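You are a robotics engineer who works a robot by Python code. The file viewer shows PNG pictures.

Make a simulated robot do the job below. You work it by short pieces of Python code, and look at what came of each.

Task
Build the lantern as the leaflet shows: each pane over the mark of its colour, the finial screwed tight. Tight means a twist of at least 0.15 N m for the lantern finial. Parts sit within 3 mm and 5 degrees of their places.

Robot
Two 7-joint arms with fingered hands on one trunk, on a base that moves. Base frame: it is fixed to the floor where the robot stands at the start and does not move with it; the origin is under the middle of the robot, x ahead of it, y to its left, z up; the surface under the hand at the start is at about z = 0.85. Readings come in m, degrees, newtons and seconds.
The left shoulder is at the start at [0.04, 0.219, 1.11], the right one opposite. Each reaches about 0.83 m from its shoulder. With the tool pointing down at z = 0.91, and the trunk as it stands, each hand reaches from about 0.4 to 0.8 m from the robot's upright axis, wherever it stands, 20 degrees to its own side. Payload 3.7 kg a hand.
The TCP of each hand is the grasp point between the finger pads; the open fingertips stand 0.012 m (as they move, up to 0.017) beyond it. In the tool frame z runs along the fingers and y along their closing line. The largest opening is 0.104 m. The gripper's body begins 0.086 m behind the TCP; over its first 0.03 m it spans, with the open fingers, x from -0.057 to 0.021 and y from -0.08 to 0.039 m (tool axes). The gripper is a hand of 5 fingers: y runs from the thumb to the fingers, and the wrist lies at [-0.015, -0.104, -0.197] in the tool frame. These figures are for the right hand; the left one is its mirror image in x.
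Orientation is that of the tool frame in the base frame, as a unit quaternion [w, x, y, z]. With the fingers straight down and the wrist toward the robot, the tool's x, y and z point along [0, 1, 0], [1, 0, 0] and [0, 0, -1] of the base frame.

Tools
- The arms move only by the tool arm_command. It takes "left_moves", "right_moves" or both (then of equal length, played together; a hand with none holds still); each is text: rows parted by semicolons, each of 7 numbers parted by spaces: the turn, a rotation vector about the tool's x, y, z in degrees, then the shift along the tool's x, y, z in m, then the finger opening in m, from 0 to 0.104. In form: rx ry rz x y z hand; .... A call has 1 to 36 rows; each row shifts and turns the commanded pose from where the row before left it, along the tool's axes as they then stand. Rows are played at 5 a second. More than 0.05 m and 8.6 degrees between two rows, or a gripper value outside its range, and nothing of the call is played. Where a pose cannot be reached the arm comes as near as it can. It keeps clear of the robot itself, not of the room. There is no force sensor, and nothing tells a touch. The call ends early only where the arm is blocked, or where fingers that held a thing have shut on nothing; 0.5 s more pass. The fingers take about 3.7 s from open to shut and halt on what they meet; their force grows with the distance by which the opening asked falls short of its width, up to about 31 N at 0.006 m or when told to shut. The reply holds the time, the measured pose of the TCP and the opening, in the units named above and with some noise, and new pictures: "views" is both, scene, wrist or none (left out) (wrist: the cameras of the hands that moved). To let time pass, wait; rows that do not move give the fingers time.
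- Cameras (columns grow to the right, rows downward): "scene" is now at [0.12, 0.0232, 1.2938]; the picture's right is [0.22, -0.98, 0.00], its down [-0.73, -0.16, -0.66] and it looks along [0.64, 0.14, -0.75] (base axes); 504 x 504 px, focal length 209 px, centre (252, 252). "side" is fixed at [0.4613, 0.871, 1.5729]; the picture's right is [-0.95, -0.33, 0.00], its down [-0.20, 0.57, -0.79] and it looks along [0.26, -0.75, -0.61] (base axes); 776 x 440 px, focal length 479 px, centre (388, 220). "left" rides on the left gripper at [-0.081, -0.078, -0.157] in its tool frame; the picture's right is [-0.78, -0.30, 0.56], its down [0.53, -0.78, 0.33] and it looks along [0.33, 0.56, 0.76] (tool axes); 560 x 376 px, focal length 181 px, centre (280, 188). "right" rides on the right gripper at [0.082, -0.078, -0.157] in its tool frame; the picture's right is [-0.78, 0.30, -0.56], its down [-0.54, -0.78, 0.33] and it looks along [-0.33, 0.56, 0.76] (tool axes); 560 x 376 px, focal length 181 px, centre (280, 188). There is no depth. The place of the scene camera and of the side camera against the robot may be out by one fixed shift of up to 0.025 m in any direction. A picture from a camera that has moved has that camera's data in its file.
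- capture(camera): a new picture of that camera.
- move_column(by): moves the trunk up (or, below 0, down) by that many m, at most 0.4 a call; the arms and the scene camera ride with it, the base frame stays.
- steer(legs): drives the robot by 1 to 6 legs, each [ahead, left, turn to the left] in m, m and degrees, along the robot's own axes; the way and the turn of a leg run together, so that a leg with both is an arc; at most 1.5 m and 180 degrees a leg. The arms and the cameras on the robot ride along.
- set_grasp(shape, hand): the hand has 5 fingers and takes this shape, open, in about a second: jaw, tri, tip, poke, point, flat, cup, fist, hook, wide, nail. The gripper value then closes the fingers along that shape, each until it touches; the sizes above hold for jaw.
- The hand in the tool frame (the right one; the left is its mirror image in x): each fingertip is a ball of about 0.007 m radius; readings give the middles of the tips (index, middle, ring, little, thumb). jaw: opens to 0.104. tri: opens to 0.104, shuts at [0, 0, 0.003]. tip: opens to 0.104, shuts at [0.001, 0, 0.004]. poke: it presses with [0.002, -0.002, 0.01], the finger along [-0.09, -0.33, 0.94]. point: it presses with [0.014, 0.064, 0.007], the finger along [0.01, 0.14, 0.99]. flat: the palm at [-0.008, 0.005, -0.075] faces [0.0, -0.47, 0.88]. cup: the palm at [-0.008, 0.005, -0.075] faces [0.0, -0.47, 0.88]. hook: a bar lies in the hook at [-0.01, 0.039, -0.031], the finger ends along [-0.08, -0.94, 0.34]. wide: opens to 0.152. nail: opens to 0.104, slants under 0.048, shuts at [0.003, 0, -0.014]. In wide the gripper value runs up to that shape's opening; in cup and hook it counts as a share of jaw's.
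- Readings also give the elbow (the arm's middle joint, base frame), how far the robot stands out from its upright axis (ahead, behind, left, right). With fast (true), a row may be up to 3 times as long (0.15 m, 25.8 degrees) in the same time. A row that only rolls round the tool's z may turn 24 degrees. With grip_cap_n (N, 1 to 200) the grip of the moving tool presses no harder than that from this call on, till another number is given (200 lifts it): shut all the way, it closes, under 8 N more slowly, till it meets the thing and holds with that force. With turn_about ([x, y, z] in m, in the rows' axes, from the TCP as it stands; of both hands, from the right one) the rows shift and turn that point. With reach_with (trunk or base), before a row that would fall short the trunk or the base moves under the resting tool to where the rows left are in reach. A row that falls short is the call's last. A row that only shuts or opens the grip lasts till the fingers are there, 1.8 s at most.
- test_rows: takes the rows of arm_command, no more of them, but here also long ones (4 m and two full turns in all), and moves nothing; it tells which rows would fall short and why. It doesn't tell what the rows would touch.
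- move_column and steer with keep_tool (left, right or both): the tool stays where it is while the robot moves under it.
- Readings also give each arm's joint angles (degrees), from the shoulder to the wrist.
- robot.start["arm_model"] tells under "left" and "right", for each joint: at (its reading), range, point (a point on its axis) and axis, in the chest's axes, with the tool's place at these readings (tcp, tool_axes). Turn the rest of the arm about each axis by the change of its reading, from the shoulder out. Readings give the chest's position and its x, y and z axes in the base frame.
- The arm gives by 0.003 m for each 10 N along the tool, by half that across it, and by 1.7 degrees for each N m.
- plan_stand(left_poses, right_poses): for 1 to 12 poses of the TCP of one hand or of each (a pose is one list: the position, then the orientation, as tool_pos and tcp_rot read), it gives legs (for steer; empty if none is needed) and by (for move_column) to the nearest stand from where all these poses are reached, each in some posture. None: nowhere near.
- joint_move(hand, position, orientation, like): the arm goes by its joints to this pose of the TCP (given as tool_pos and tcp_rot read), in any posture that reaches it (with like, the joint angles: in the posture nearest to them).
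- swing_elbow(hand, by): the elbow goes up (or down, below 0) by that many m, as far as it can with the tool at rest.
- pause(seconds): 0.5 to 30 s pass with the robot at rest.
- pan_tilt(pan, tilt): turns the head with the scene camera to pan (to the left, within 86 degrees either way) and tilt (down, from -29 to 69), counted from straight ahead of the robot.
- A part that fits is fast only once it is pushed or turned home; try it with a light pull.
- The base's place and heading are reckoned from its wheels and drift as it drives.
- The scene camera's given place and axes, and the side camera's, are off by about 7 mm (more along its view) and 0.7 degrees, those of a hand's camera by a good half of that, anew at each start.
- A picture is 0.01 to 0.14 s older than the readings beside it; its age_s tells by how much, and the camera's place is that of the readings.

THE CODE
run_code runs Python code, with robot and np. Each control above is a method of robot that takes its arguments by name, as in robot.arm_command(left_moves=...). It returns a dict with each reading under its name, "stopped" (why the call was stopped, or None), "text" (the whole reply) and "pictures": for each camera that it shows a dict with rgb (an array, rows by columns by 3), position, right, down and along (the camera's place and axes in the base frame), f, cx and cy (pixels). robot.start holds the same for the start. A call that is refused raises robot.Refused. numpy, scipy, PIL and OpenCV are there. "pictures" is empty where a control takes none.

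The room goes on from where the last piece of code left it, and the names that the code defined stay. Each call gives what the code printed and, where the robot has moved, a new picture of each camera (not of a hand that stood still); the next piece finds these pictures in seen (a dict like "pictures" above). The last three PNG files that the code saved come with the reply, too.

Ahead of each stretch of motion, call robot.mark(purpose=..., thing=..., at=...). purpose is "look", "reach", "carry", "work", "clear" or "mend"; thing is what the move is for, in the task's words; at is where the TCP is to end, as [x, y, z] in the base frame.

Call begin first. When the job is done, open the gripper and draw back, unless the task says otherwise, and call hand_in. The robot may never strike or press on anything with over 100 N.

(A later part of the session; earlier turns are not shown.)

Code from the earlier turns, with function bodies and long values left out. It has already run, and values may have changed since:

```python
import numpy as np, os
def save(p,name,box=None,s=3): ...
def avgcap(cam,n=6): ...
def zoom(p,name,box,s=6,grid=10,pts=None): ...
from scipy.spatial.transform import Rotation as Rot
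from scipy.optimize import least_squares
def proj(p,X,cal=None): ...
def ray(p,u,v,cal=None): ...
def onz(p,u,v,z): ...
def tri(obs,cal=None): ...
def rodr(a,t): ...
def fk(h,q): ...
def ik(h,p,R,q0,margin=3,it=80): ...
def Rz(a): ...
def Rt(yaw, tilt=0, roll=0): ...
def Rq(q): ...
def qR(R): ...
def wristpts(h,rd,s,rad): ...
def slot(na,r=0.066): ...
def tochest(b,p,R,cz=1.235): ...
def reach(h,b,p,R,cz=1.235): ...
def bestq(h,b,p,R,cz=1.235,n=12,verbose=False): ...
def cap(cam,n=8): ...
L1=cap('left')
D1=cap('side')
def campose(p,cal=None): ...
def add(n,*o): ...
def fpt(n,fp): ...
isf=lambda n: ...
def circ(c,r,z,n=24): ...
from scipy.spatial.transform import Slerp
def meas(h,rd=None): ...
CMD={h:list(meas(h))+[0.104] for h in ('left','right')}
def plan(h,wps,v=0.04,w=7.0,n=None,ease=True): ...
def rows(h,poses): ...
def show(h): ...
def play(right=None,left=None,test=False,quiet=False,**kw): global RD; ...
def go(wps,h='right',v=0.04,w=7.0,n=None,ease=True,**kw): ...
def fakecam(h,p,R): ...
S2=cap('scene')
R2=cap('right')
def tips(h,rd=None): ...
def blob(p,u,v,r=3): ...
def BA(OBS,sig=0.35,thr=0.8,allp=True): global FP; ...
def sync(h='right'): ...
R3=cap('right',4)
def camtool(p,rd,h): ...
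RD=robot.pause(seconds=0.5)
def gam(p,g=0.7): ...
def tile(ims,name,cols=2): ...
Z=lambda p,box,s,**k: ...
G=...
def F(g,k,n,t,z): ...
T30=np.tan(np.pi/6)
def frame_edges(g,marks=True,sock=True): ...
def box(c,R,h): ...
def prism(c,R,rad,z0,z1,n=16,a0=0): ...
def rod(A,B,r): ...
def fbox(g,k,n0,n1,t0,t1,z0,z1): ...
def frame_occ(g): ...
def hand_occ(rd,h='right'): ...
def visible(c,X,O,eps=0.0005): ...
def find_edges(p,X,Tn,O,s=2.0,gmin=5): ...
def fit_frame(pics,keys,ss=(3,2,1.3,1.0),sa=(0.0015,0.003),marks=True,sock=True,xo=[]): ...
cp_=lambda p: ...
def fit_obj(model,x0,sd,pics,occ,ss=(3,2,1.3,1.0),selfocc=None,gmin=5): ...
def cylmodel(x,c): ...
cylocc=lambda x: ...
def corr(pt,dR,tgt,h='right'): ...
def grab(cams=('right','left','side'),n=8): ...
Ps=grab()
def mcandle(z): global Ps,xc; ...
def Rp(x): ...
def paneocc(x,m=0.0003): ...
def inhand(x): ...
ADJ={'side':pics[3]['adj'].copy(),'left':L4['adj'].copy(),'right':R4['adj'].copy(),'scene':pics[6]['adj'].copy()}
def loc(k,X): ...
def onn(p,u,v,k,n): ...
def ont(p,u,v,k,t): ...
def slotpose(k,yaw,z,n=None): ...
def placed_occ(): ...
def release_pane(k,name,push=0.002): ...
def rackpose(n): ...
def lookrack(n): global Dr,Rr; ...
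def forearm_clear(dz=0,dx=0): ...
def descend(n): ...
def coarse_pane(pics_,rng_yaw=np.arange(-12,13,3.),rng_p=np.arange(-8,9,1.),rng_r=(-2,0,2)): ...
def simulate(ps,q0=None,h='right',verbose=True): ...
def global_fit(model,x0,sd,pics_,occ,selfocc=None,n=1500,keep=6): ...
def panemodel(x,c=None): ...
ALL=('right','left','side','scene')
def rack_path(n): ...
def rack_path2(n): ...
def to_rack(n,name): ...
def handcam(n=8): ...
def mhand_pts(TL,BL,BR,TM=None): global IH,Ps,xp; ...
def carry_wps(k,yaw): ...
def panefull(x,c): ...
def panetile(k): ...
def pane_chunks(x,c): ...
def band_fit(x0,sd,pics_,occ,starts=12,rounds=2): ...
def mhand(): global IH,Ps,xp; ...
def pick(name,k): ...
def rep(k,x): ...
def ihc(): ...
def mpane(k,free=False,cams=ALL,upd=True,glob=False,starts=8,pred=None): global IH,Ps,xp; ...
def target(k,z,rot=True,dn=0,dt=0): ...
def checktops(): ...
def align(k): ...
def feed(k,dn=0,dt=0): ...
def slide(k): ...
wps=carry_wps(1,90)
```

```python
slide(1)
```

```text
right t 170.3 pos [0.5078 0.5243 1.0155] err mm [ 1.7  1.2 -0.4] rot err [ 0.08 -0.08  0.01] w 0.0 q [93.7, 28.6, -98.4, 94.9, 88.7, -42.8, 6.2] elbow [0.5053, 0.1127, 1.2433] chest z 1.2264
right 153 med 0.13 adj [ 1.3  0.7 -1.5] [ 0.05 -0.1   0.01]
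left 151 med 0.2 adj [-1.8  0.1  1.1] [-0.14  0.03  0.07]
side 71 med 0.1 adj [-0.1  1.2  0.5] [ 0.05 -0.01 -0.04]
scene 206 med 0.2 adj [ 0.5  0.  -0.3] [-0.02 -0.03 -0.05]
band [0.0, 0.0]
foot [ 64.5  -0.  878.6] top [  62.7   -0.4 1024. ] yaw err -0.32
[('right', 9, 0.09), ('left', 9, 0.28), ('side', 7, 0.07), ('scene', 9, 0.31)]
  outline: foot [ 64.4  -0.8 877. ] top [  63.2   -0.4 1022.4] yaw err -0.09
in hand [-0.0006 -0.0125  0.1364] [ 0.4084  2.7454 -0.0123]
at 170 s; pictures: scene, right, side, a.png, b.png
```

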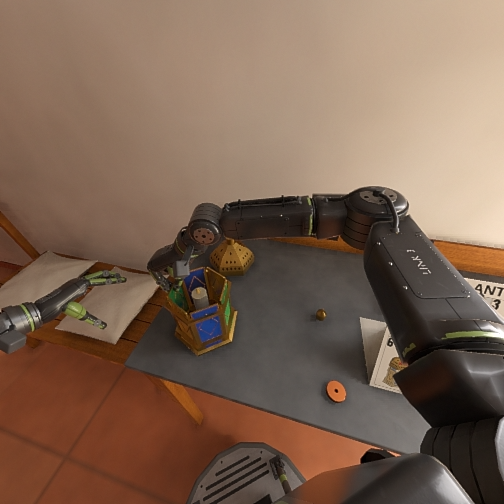

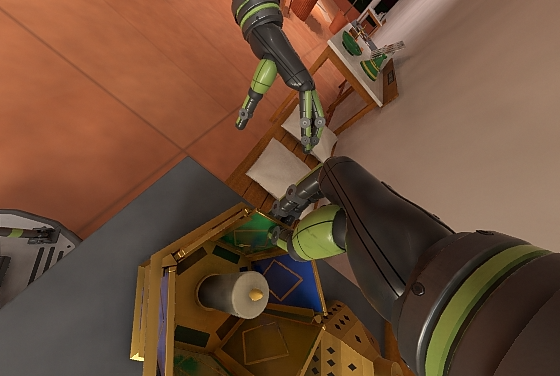

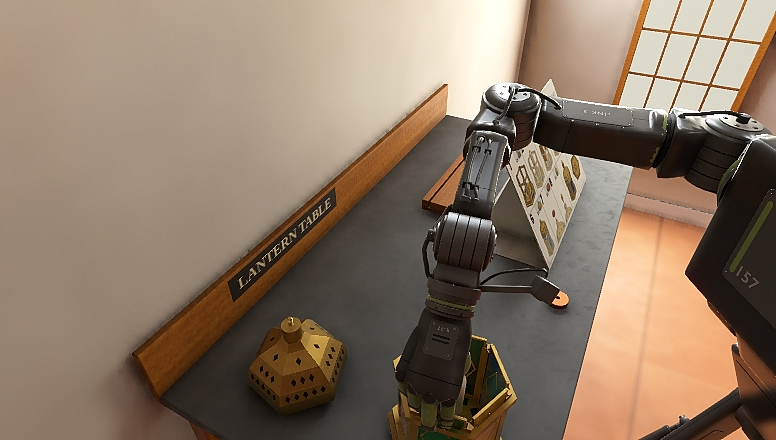

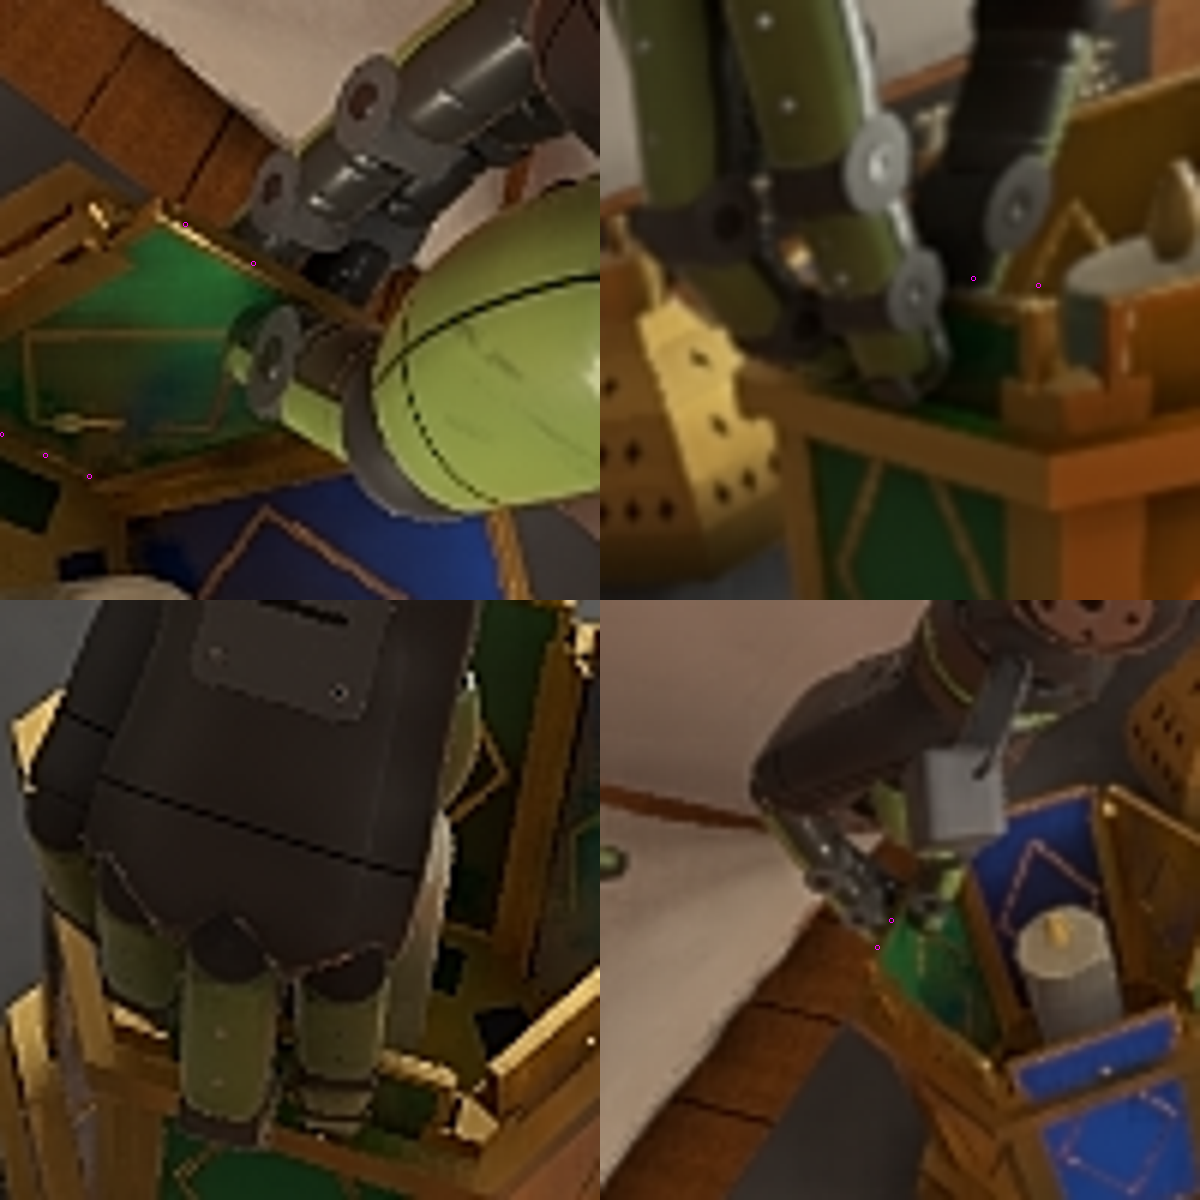

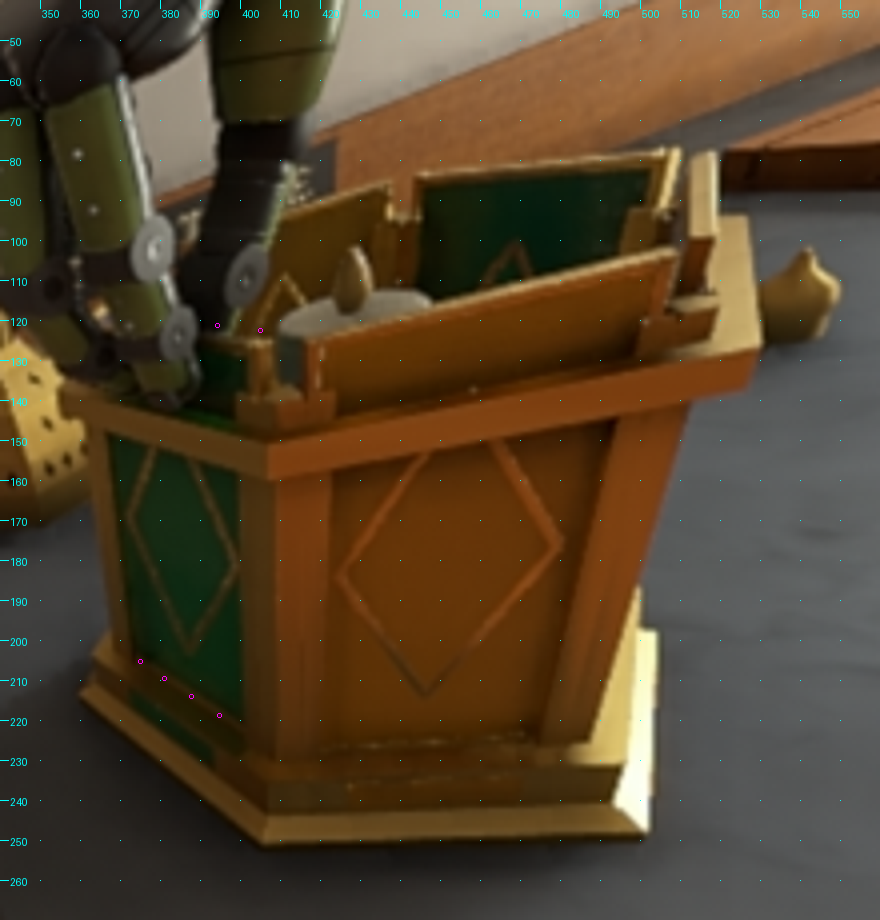

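```python
RC=np.array([0.7782,0.4203]);RA=np.radians(5.9)
def onplane(p,u,v,ang):
    c,d=ray(p,u,v);e=np.array([np.cos(ang),np.sin(ang)]);n=np.array([-e[1],e[0]]);t=((RC-c[:2])@n)/(d[:2]@n);X=c+t*d
    return round(float((X[:2]-RC)@e*np.cos(np.pi/6)),4),round(float(X[2]),4)
print([onplane(R2,*uv,RA+np.radians(270)) for uv in [(193,194),(195,188),(193,184.5),(184.5,170),(166.8,150),(161,140.3)]])
print([onplane(R2,*uv,RA+np.radians(150)) for uv in [(73,174),(69.5,167),(73,160),(90,148),(119.5,138.5),(129,131.5)]])
print([onplane(D1,*uv,RA+np.radians(150)) for uv in [(333.5,400),(333,390.5),(329,381.5),(319,366),(304,349),(300,341)]])
zoom(R3,'a.png',(40,40,220,210),6.5)
```

```text
[(0.0751, 0.8697), (0.0733, 0.8966), (0.0687, 0.903), (0.0512, 0.9265), (0.0241, 0.942), (0.0157, 0.9539)]
[(0.0756, 0.8608), (0.0742, 0.8825), (0.0683, 0.8996), (0.0515, 0.9239), (0.0263, 0.9398), (0.0174, 0.9536)]
[(0.0749, 0.8511), (0.0768, 0.8814), (0.0701, 0.8988), (0.0511, 0.9197), (0.0199, 0.9317), (0.0131, 0.9458)]
at 170 s; pictures: a.png
```

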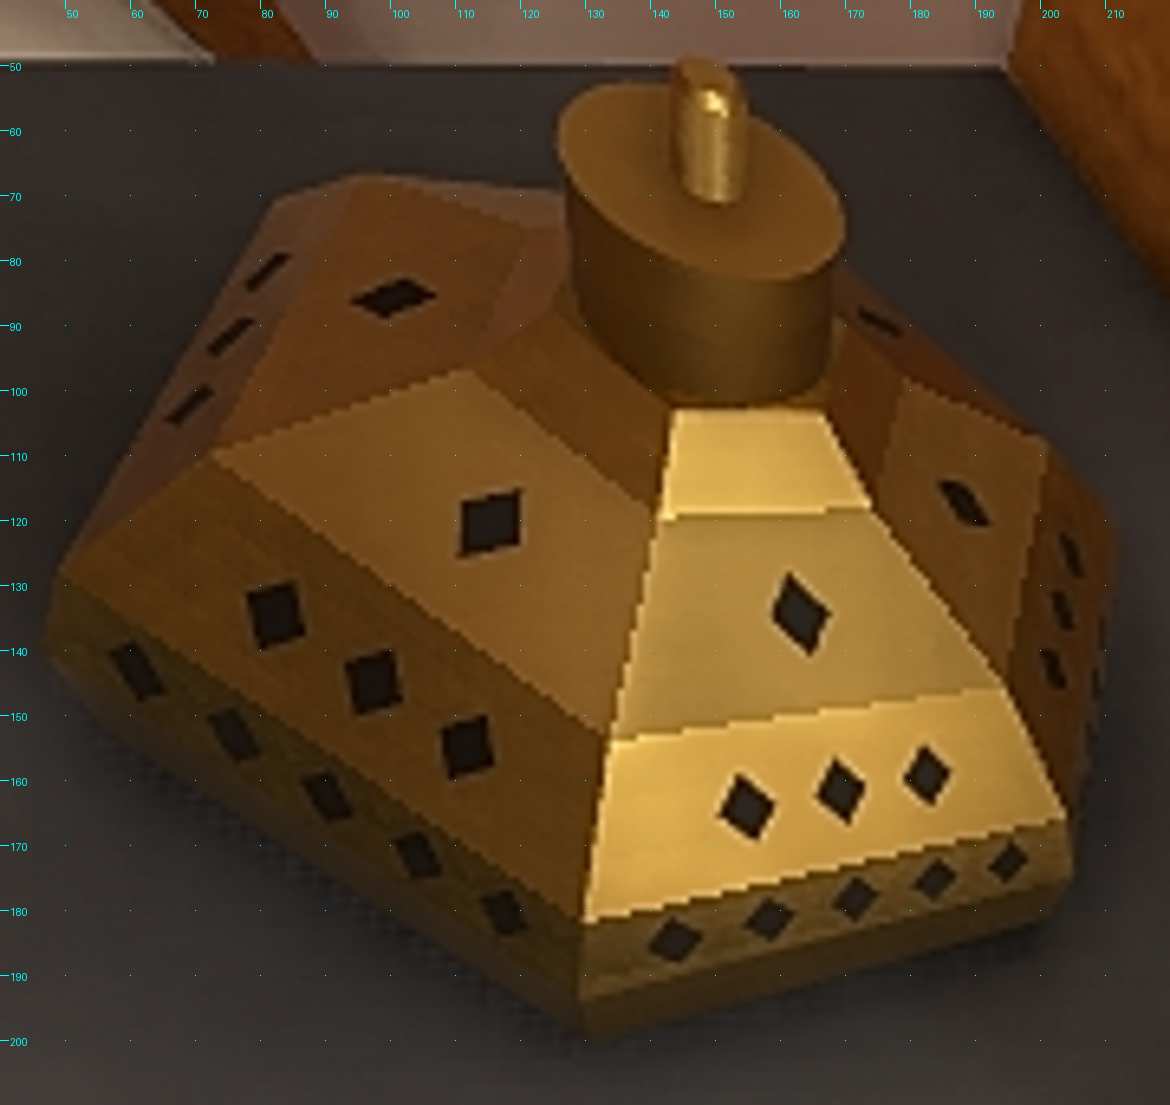

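```python
def Rr_(x): return Rot.from_rotvec([x[4],x[5],0]).as_matrix()@Rz(np.degrees(x[3]))
RK=np.array([Rz(60*k) for k in range(6)])
def roof_local(s):
    a=[s[0],s[0],s[1],s[2],s[3],s[4]];h=[0,s[5],s[6],s[7],s[8],s[9]];E=[]
    for i in range(6): E.append(([a[i],-a[i]*T30,h[i]],[a[i],a[i]*T30,h[i]],[10,8,8,6,3,2][i]))
    for i in range(5): E.append(([a[i],a[i]*T30,h[i]],[a[i+1],a[i+1]*T30,h[i+1]],[6,4,5,5,3][i]))
    for i,ts,w,hh in[(1,np.arange(-2,3)*s[12],s[14],s[15]),(2,np.arange(-1,2)*s[13],s[14],s[16]),(3,[0],s[14],s[16])]:
        u=np.array([a[i+1]-a[i],0,h[i+1]-h[i]]);u/=np.linalg.norm(u)
        for t in ts:
            c=np.array([(a[i]+a[i+1])/2,t,(h[i]+h[i+1])/2])+np.array([u[2],0,-u[0]])*.0003;V=[c+u*hh,c+[0,w,0],c-u*hh,c-[0,w,0]]
            for j in range(4): E.append((V[j],V[(j+1)%4],1))
    X=[];Tn=[]
    for A,B,n in E:
        A=np.array(A);B=np.array(B);t=np.linspace(0,1,n+2)[1:-1,None];X.append(A+(B-A)*t);Tn.append(np.tile((B-A)/np.linalg.norm(B-A),(n,1)))
    X=np.vstack(X);Tn=np.vstack(Tn);X=[X@R.T for R in RK];Tn=[Tn@R.T for R in RK]
    th=np.linspace(0,2*np.pi,24,endpoint=False);X.append(circ([0,0],s[10],s[11]));Tn.append(np.stack([-np.sin(th),np.cos(th),0*th],1))
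    return np.vstack(X),np.vstack(Tn)
_rc={}
def roofmodel(x,c=None):
    s=x[6:] if len(x)>6 else RS;k=s.tobytes()
    if k not in _rc:
        if len(_rc)>200:_rc.clear()
        _rc[k]=roof_local(s)
    X,Tn=_rc[k];R=Rr_(x);return X@R.T+x[:3],Tn@R.T
def roofocc(x):
    s=x[6:] if len(x)>6 else RS;R=Rr_(x);a=[s[0],s[0],s[1],s[2],s[3],s[4]];h=[0,s[5],s[6],s[7],s[8],s[9]];O=[]
    for rng,z0,z1 in[(range(4),0,h[4]),([4],h[4]-.002,h[5])]:
        N=[[0,0,1],[0,0,-1]];d=[z1,-z0]
        for i in rng:
            n=np.array([h[i+1]-h[i],0,a[i]-a[i+1]]);n/=np.linalg.norm(n)
            for Q in RK: N.append(Q@n);d.append(n@[a[i],0,h[i]])
        N=np.array(N)@R.T;O.append((N,np.array(d)+N@x[:3]+.0002))
    O.append(prism(x[:3],R,s[10],h[5]-.002,s[11]));return O
s0=np.array([.0757,.069,.0513,.0255,.017,.030,.048,.072,.089,.102,.0165,.126,.0135,.0135,.0035,.0055,.006])
rp=[cp_(R2),cp_(R3),cp_(D1),cp_(L1),cp_(S2)]
for p in rp: p['adj']=np.zeros(6)
xr=np.r_[RC,0.8515,RA,0,0,s0]
def reg_to(model,x,p,occ,ss=(3,2,1.3,1)):
    X,Tn=model(x,campose(p)[0])
    for s in ss:
        I,uv,nv,w=find_edges(p,X,Tn,occ,s)
        def f(e):
            p['adj']=e.copy();r=((proj(p,X[I])-uv)*nv).sum(1)*w/.3;return np.r_[np.sign(r)*np.sqrt(np.log1p(r*r)),e/np.repeat([.0012,.002],3)]
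        f(least_squares(f,p['adj'],x_scale=.001,max_nfev=10).x)
for it in range(3):
    xr,sd=fit_obj(roofmodel,xr,[.003,.003,.0003,.03,1e-4,1e-4]+[.003]*17,rp,[],ss=(3,2,1.3) if it==0 else (1.5,1),selfocc=roofocc)
    for p in rp: reg_to(roofmodel,xr,p,roofocc(xr),ss=(2,1.2))
print(xr[:3],np.degrees(xr[3]),xr[6:],[np.round(p['adj'][:3]*1e3,1) for p in rp])
RS=xr[6:].copy();XR0=xr[:6].copy()
tile([Z(rp[1],(40,40,220,210),3.5,pts=rp[1]['oe'],grid=0),Z(rp[2],(240,310,355,420),5.4,pts=rp[2]['oe'],grid=0),Z(rp[3],(440,25,555,135),5.4,pts=rp[3]['oe'],grid=0),Z(rp[0],(60,90,210,225),4.2,pts=rp[0]['oe'],grid=0)],'a.png')
```

```text
[('right', 427, 0.21), ('right', 349, 0.44), ('side', 420, 0.11), ('left', 375, 0.2), ('scene', 382, 0.21)]
[('right', 417, 0.1), ('right', 370, 0.1), ('side', 419, 0.1), ('left', 372, 0.12), ('scene', 383, 0.11)]
[('right', 418, 0.1), ('right', 368, 0.1), ('side', 419, 0.1), ('left', 372, 0.1), ('scene', 384, 0.1)]
[0.7791 0.4222 0.8508] 7.493956783167363 [0.0759 0.0699 0.0519 0.026  0.0169 0.0261 0.0451 0.0702 0.0882 0.1005 0.016  0.1251 0.0145 0.0144 0.0048 0.0061 0.006 ] [array([ 0.7,  0.4, -0.9]), array([ 1.2, -0.9, -1.7]), array([-0.7,  0.5,  0.7]), array([ 0.9, -0.5,  0.5]), array([-0.2, -0.5,  0.6])]
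at 170 s; pictures: a.png
```

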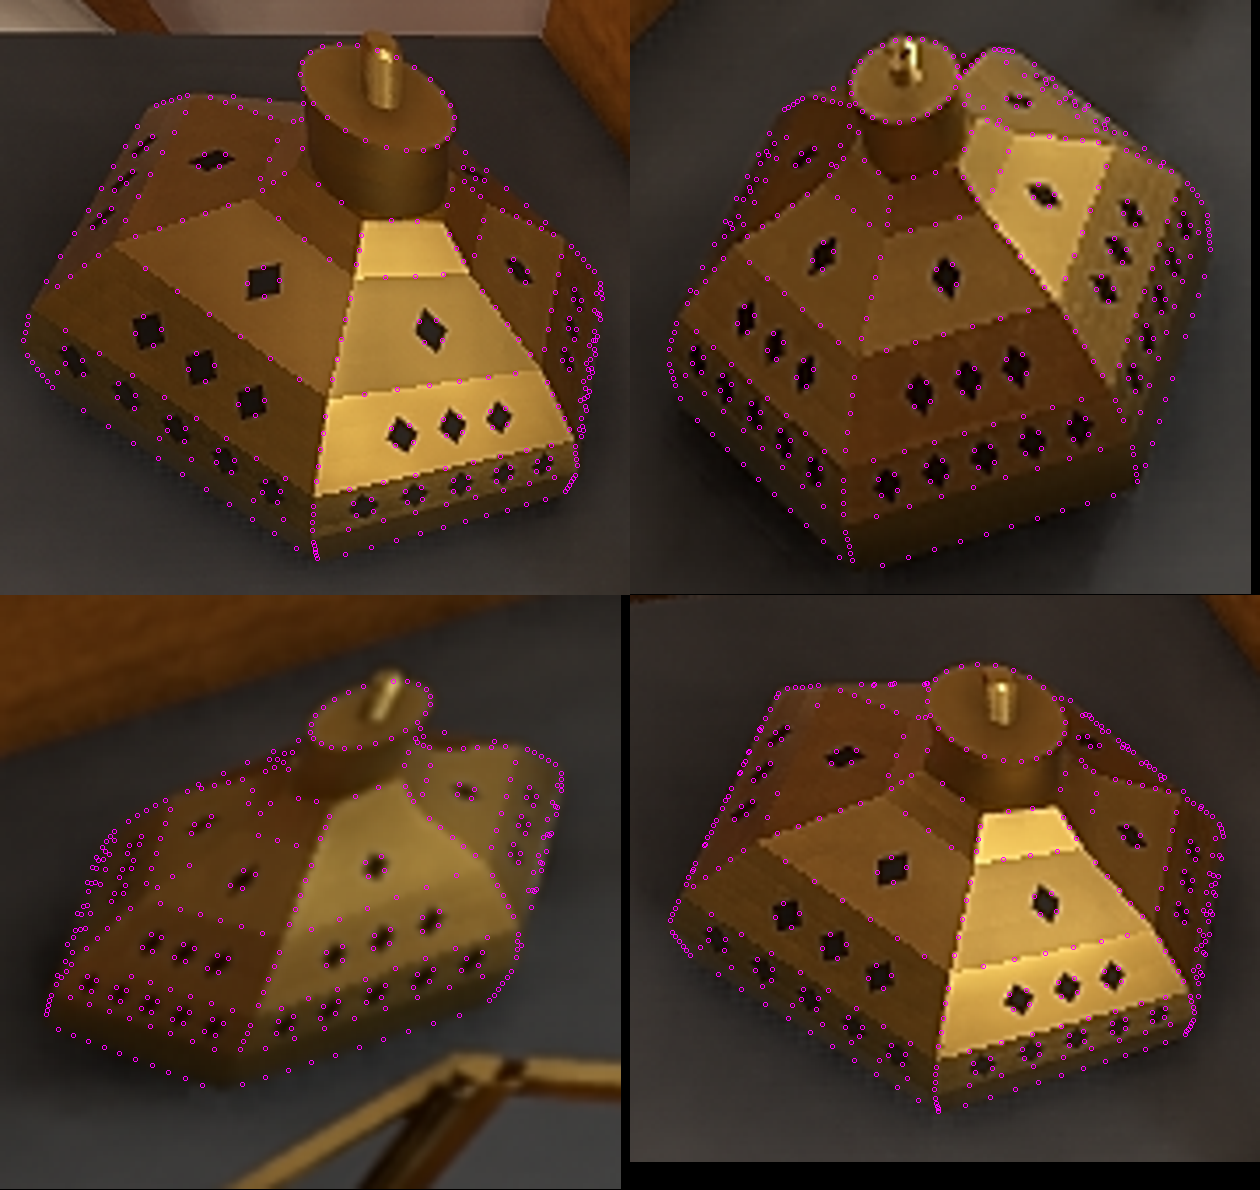

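```python
release_pane(1,'green pane',push=0)
sync();p0,R_=CMD['right'][:2]
Rro=Rt(32);pk=np.r_[XR0[:2],0.969]
robot.mark(purpose="reach",thing='roof',at=[float(v) for v in pk])
sl=Slerp([0,1],Rot.from_matrix([R_,Rro]))
wps=[(p0+[0,0,0.035],R_,0.022,0,0.02),(p0+[0.01,0,0.075],sl(.08).as_matrix(),0.03,0.03),(pk+[-0.02,0.005,0.105],sl(.97).as_matrix(),0.055,0.04),(pk+[0,0,0.048],Rro,0.055,0,0.025)]
go(wps,test=True);go(wps)
checktops()
Rh=handcam()
xh,_=fit_obj(roofmodel,XR0,[.003,.003,.001,.02,.002,.002],[Rh],hand_occ(RD),selfocc=roofocc);print(xh,XR0)
zoom(Rh,'a.png',(180,160,340,310),6,pts=Rh['oe'],grid=0)
```

```text
15 every row is in reach
right fingertips at the last pose, as now bent (base frame): [[0.789, 0.439, 1.013], [0.799, 0.423, 1.013], [0.786, 0.396, 1.073], [0.791, 0.386, 1.079], [0.762, 0.411, 1.014]]
right t 175.2 pos [0.7798 0.42   1.0182] err mm [ 0.7 -2.2  1.2] rot err [ 0.27  0.25 -0.15] w 0.0548 q [93.6, 26.4, -101.2, 54.5, 81.5, -50.1, 28.9] elbow [0.5087, 0.1267, 1.2458] chest z 1.2291
left 162 med 0.2 adj [-2.   0.5  1.2] [-0.12  0.04 -0.  ]
side 149 med 0.11 adj [-0.1  1.1  0.5] [0.05 0.   0.  ]
scene 212 med 0.21 adj [ 0.9 -0.6 -0.7] [-0.08 -0.02  0.01]
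[('right', 380, 0.11)]
[ 0.7802  0.4221  0.8513  0.1326  0.0005 -0.0006] [ 0.7791  0.4222  0.8508  0.1308 -0.     -0.    ]
at 175 s; pictures: scene, right, side, c.png, a.png
```

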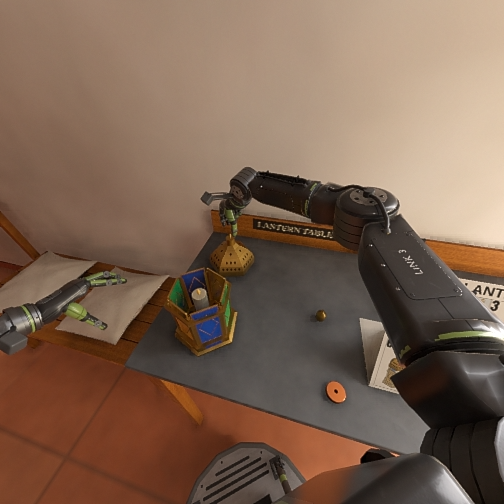

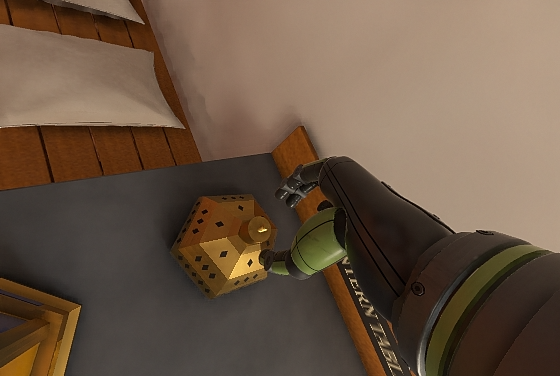

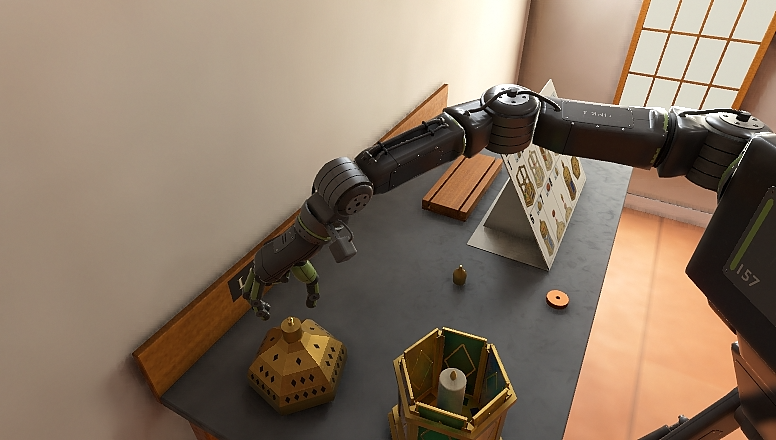

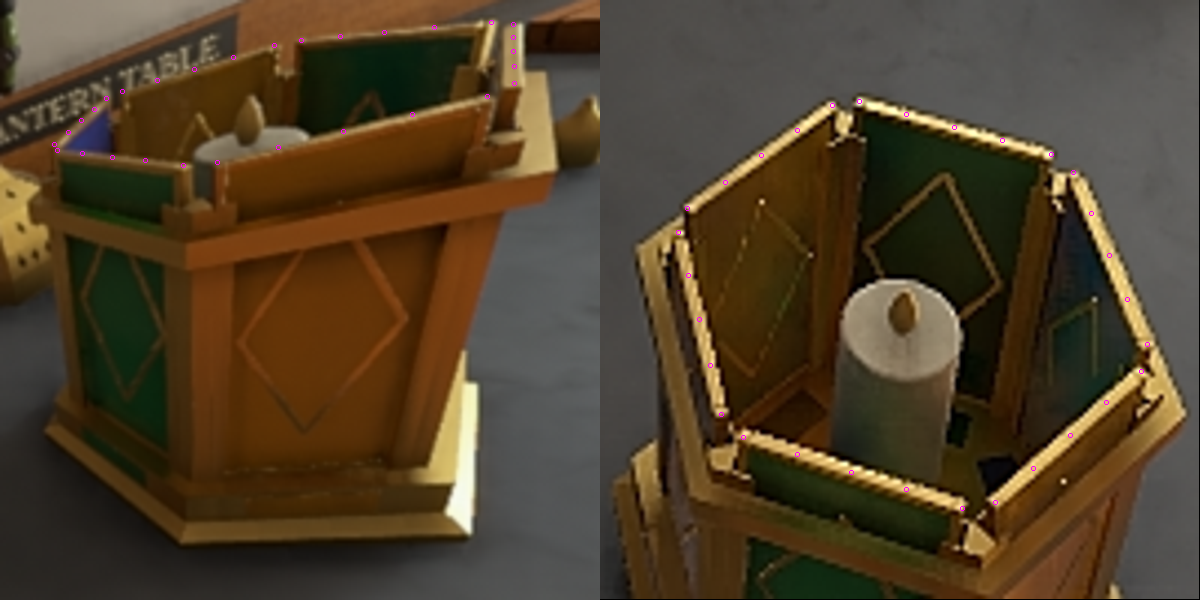

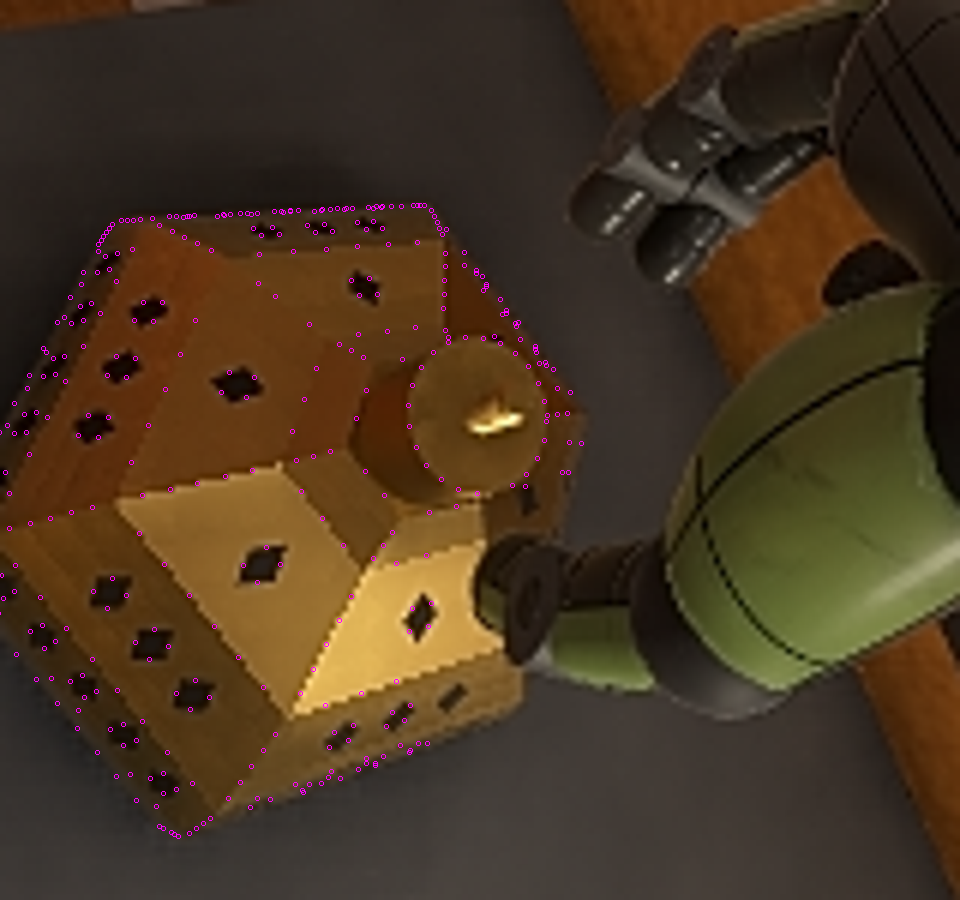

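```python
sync()
pk=np.r_[xh[:2],0.9688]+Rro@[0,0.0008,0]
go([(pk+[0,0,0.025],Rro,0.052,0.01),(pk,Rro,0.052)],v=0.016)
play([(pk,Rro,0.0)],grip_cap_n=20);print(RD['right_fingertips'])
Ra=cap('right',4)
assert 0.02<RD['right_width']<0.036
robot.mark(purpose="carry",thing='roof',at=[float(G['x']),float(G['y']),1.12])
go([(pk+[0,0,0.03],Rro,0)],v=0.012);print(RD['right_fingertips'])
Rh=handcam();Dh=cap('side');Dh['adj']=rp[2]['adj'].copy()
x0=global_fit(roofmodel,xh+[0,0,.03,0,0,0],[.002,.002,.002,.03,.02,.02],[Rh,Dh],hand_occ(RD),roofocc,n=200,keep=2)
xr,_=fit_obj(roofmodel,x0,[.003,.003,.003,.05,.05,.05],[Rh],hand_occ(RD),selfocc=roofocc);print(xr[:3],np.degrees(xr[3:]))
xr2,_=fit_obj(roofmodel,x0,[.003,.003,.003,.05,.05,.05],[Dh],hand_occ(RD),selfocc=roofocc);print(xr2[:3],np.degrees(xr2[3:]))
tile([Z(Ra,(190,160,340,310),4,grid=0),Z(Rh,(190,160,340,310),4,pts=Rh['oe'],grid=0),Z(Dh,(230,270,370,410),4.28,pts=Dh['oe'],grid=0)],'a.png')
```

```text
right t 177.1 pos [0.7796 0.4231 0.9692] err mm [-1.3  0.6  0.4] rot err [ 0.11  0.2  -0.15] w 0.0526 q [89.6, 24.9, -103.9, 52.2, 80.9, -44.8, 29.9] elbow [0.5075, 0.1394, 1.2237] chest z 1.229
right t 179.0 pos [0.7797 0.4228 0.9689] err mm [-1.2  0.3  0.1] rot err [ 0.17  0.3  -0.25] w 0.0211 q [89.6, 25.0, -103.9, 52.3, 80.8, -44.8, 30.1] elbow [0.5072, 0.1333, 1.2222] chest z 1.229
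[[0.0082, 0.0169, 0.0036], [-0.0081, 0.0172, 0.0042], [-0.0248, -0.0073, -0.0613], [-0.0361, -0.0068, -0.0676], [0.0, -0.0211, 0.0031]]
right t 180.4 pos [0.7806 0.4243 0.9997] err mm [-0.3  1.8  0.9] rot err [ 0.27  0.25 -0.15] w 0.0205 q [92.2, 25.5, -102.4, 53.5, 81.4, -48.1, 29.5] elbow [0.5084, 0.1324, 1.2372] chest z 1.23
[[0.0082, 0.0169, 0.0036], [-0.0081, 0.0179, 0.0044], [-0.025, -0.0049, -0.0659], [-0.0367, -0.006, -0.0705], [0.0, -0.0211, 0.0031]]
scores [np.float64(-416.4), np.float64(-416.3)]
[('right', 318, 0.1)]
[0.7803 0.4242 0.881 ] [ 8.4129 -0.2249 -0.0538]
[('side', 365, 0.1)]
[0.7784 0.4237 0.8815] [ 8.2703 -0.1907  0.088 ]
at 180 s; pictures: scene, right, side, a.png
```

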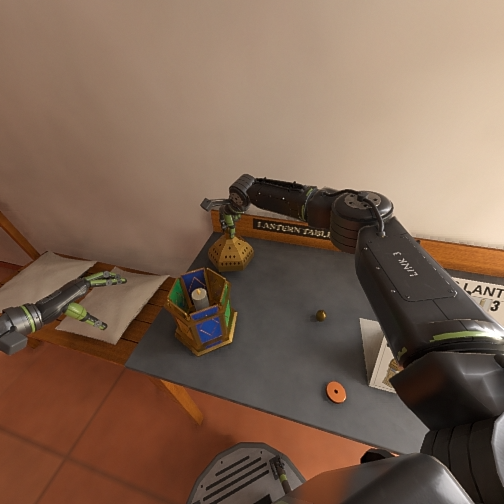

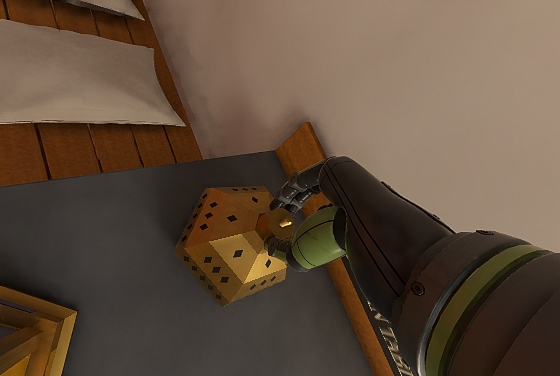

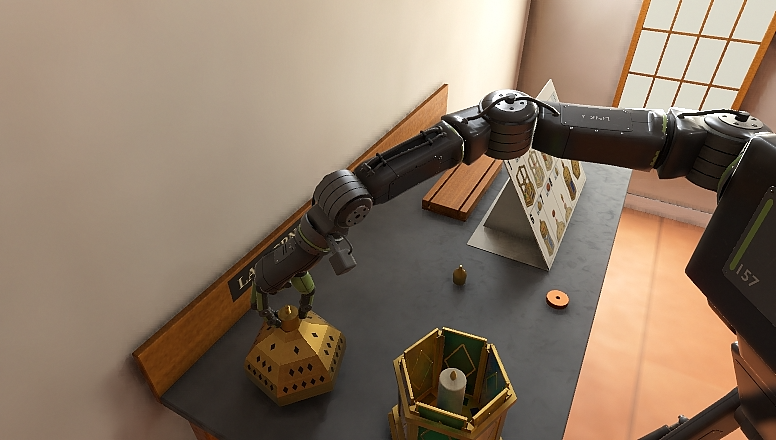

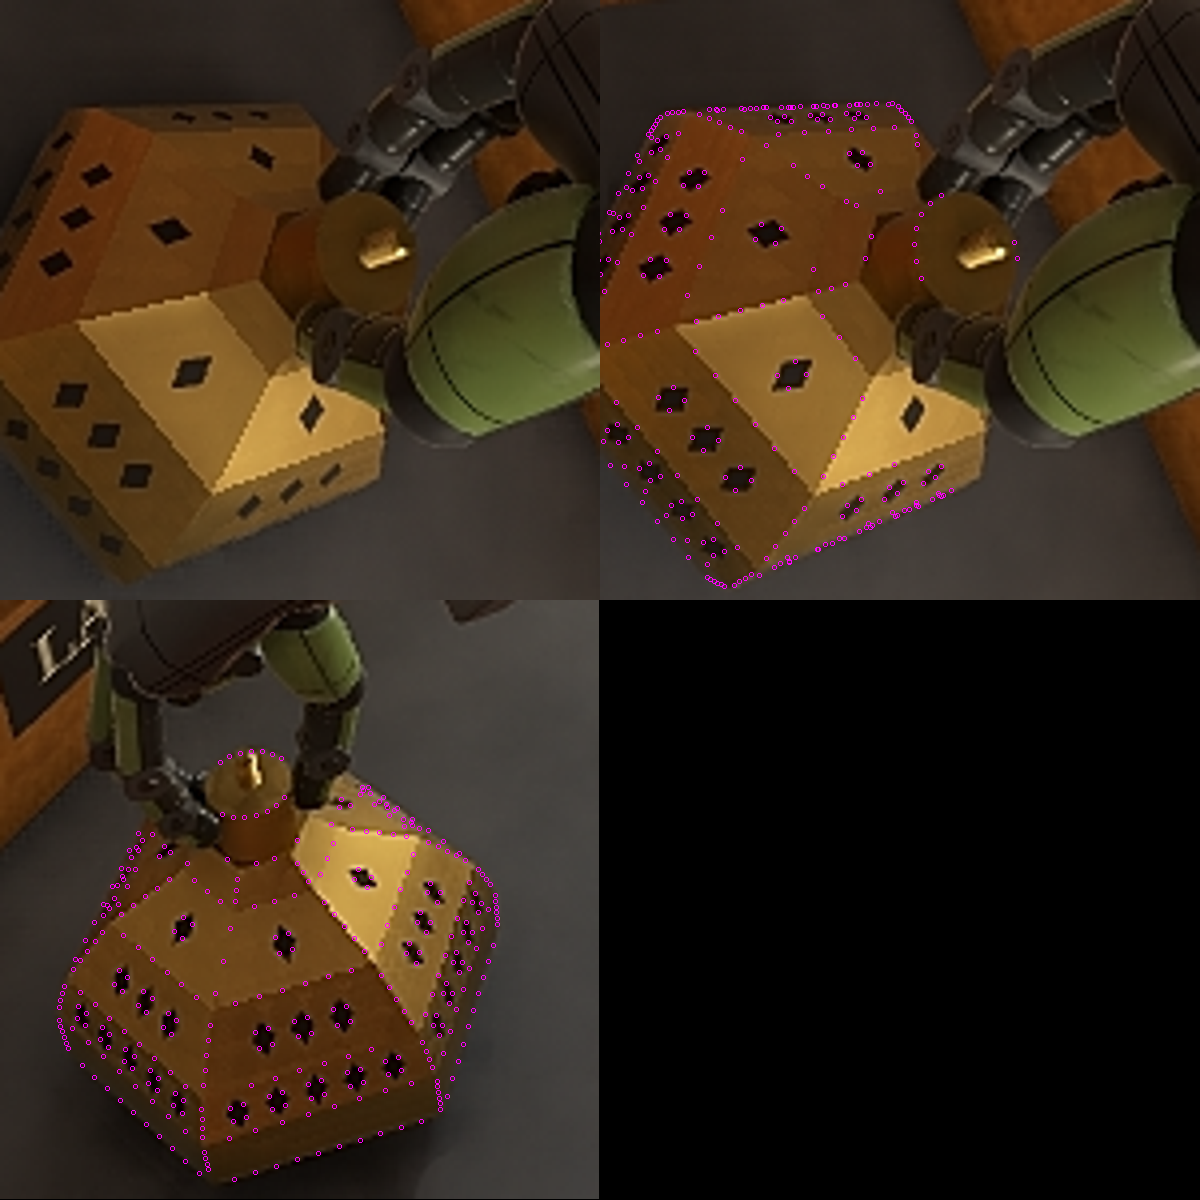

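```python
def rooftarget(z):
    return corr(xr[:3],Rz(np.degrees(G['a'])+30)@Rr_(xr).T,[G['x'],G['y'],z])
sync();p0,R_=CMD['right'][:2]
p1,Q=rooftarget(1.033)
sl=Slerp([0,1],Rot.from_matrix([R_,Q]))
wps=[(np.r_[p0[0]-0.015,p0[1],p1[2]+0.03],sl(.3).as_matrix(),0,0.06,0.03),(p1+[0,0,0.03],Q,0,0.025,0.03),(p1,Q,0,0,0.014)]
go(wps,test=True);go(wps);print(RD['right_fingertips'])
ADJ['side']=np.r_[-0.0007,0.0019,0.0004,np.radians([0.11,0.05,-0.03])]
ADJ['left']=np.r_[-0.0012,-0.0006,0.0008,np.radians([-0.08,0.04,0.17])]
def mroof(z,glob=True,free=False):
    global Ps,xr
    x0=np.array([G['x'],G['y'],z,G['a']+np.pi/6,0,0])
    Ps=grab(ALL)
    fit_frame([Ps[1],Ps[3]],['x','y','a'] if free else [],xo=placed_occ()+roofocc(x0),sock=False,marks=False,sa=(0.0012,0.0015))
    O=hand_occ(RD)
    if glob: x0=global_fit(roofmodel,x0,[.002,.002,.002,.02,.01,.01],Ps[1:3],O,roofocc,n=200,keep=2)
    for nm,I in[('left',[1]),('side',[2]),('all',[1,2,3])]:
        xr,sd=fit_obj(roofmodel,x0,[.003,.003,.003,.05,.05,.05],[Ps[i] for i in I],O,ss=(2,1.3,1),selfocc=roofocc)
        print(nm,'off',np.round((xr[:3]-[G['x'],G['y'],G['zr']])*1e3,1),'yaw,tilt',np.degrees(xr[3:]-[G['a']+np.pi/6,0,0]).round(2),'sd',(sd[:3]*1e3).round(2))
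    tile([Z(Ps[1],(330,0,560,260),2.6,pts=Ps[1]['oe'],grid=0),Z(Ps[2],(380,280,540,440),3.75,pts=Ps[2]['oe'],grid=0),Z(Ps[3],(130,220,270,360),4.28,pts=Ps[3]['oe'],grid=0),Z(Ps[0],(160,160,320,320),3.75,grid=0)],'a.png')
mroof(1.035)
```

```text
18 every row is in reach
right fingertips at the last pose, as now bent (base frame): [[0.509, 0.474, 1.147], [0.523, 0.465, 1.146], [0.523, 0.435, 1.216], [0.532, 0.427, 1.22], [0.493, 0.439, 1.147]]
right t 184.3 pos [0.5074 0.4544 1.1513] err mm [ 0.5 -1.  -0.4] rot err [ 0.1   0.02 -0.42] w 0.0194 q [115.8, 35.0, -98.2, 110.2, 82.7, -65.3, 54.8] elbow [0.4854, 0.069, 1.3497] chest z 1.2289
[[0.0082, 0.0169, 0.0036], [-0.0088, 0.0172, 0.0044], [-0.0247, -0.0047, -0.0656], [-0.0367, -0.006, -0.0705], [0.0008, -0.0212, 0.003]]
left 163 med 0.2 adj [-1.7  0.6  1.3] [-0.1   0.04  0.  ]
scene 197 med 0.29 adj [ 0.6 -0.1 -0.2] [-0.04 -0.01 -0.01]
scores [np.float64(-394.0), np.float64(-393.9)]
[('left', 169, 0.19)]
left off [-2.3 -1.8 30.2] yaw,tilt [-1.25  0.14  0.97] sd [0.13 0.16 0.09]
[('side', 369, 0.1)]
side off [-2.2 -1.4 31.1] yaw,tilt [-1.18  0.24  0.89] sd [0.07 0.2  0.23]
[('left', 171, 0.19), ('side', 371, 0.11), ('scene', 345, 0.1)]
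all off [-2.2 -1.9 30.3] yaw,tilt [-1.27  0.19  0.88] sd [0.04 0.05 0.05]
at 184 s; pictures: scene, right, side, a.png
```

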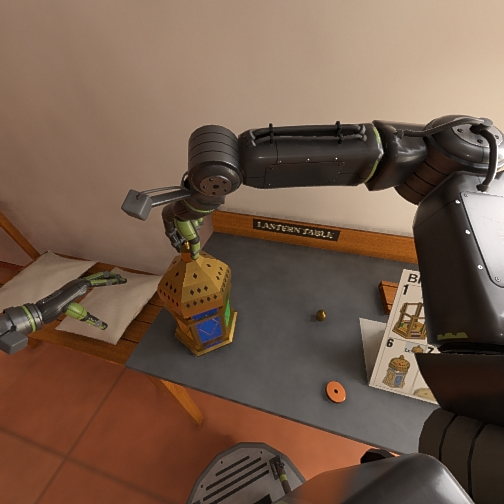

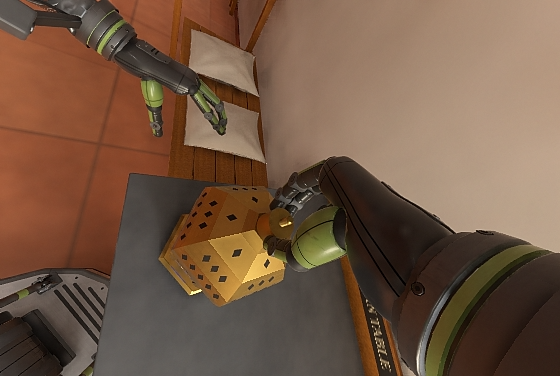

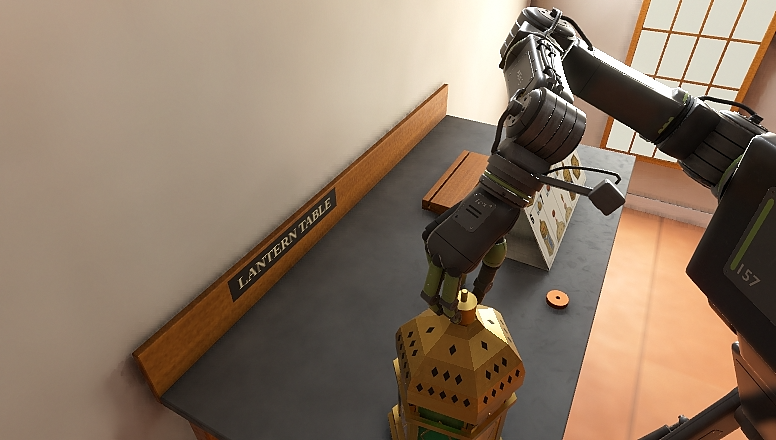

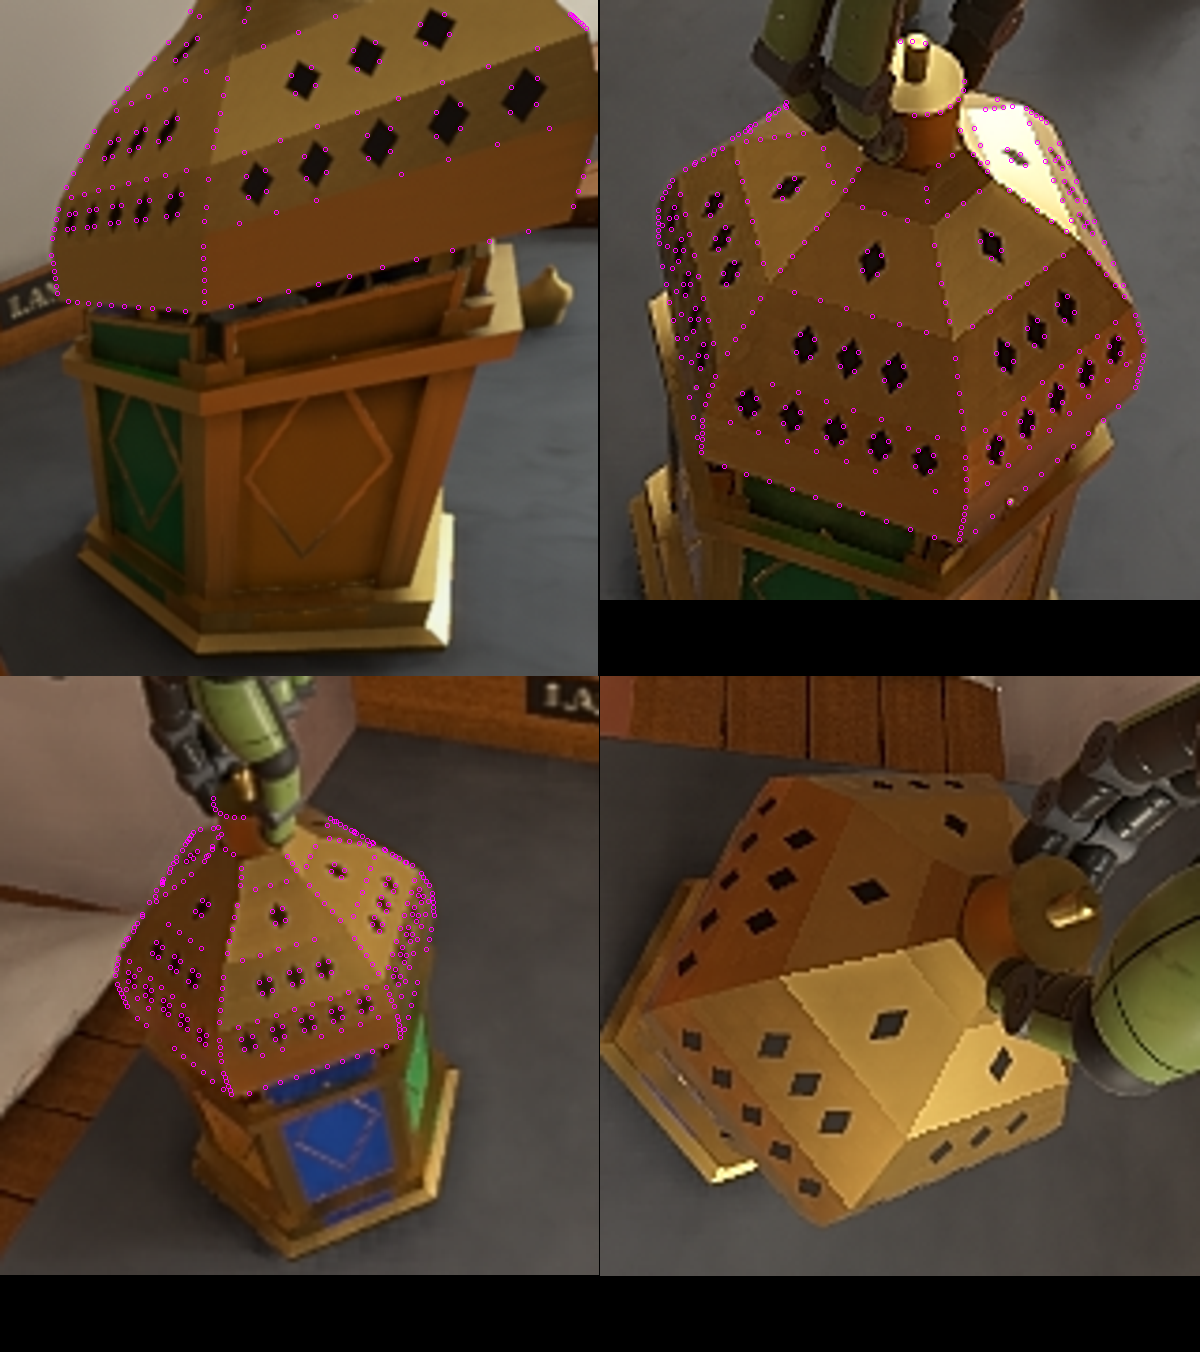

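```python
print(CMD['right'],meas('right'),xr)
print(rooftarget(1.026),rooftarget(1.013))
```

```text
[array([0.5069, 0.4554, 1.1517]), array([[-0.7907,  0.6122, -0.0022],
       [ 0.6122,  0.7907,  0.0034],
       [ 0.0038,  0.0013, -1.    ]]), 0] (array([0.5074, 0.4544, 1.1513]), array([[-0.7861,  0.6181, -0.0025],
       [ 0.618 ,  0.7861,  0.0051],
       [ 0.0051,  0.0025, -1.    ]])) [0.5042 0.4537 1.0323 0.4782 0.0033 0.0154]
(array([0.5072, 0.4576, 1.1455]), array([[-0.804 ,  0.5945,  0.0132],
       [ 0.5946,  0.804 ,  0.0004],
       [-0.0104,  0.0082, -0.9999]])) (array([0.5072, 0.4576, 1.1325]), array([[-0.804 ,  0.5945,  0.0132],
       [ 0.5946,  0.804 ,  0.0004],
       [-0.0104,  0.0082, -0.9999]]))
at 184 s; pictures: none, as the robot has not moved
```

```python
go([(*rooftarget(1.026),0,0.004),(*rooftarget(1.013),0)],v=0.006,w=2)
mroof(1.013)
```

```text
right t 185.9 pos [0.5072 0.4573 1.132 ] err mm [-0.  -0.3 -0.5] rot err [ 0.09 -0.01 -0.13] w 0.0194 q [113.8, 34.8, -99.2, 111.4, 79.3, -63.6, 55.2] elbow [0.4903, 0.0708, 1.3377] chest z 1.2289
left 153 med 0.2 adj [-1.6  0.6  1.1] [-0.11  0.01 -0.01]
scene 185 med 0.27 adj [ 0.9  0.1 -0.2] [-0.05 -0.    0.04]
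scores [np.float64(-443.3), np.float64(-433.0)]
[('left', 237, 0.19)]
left off [-2.1  1.8 10.6] yaw,tilt [0.08 0.21 0.53] sd [0.1  0.15 0.07]
[('side', 365, 0.1)]
side off [-1.8  2.  11.5] yaw,tilt [0.18 0.27 0.35] sd [0.07 0.19 0.24]
[('left', 237, 0.2), ('side', 366, 0.1), ('scene', 347, 0.1)]
all off [-1.8  1.5 10.7] yaw,tilt [0.09 0.27 0.39] sd [0.04 0.05 0.04]
at 186 s; pictures: scene, right, side, a.png
```

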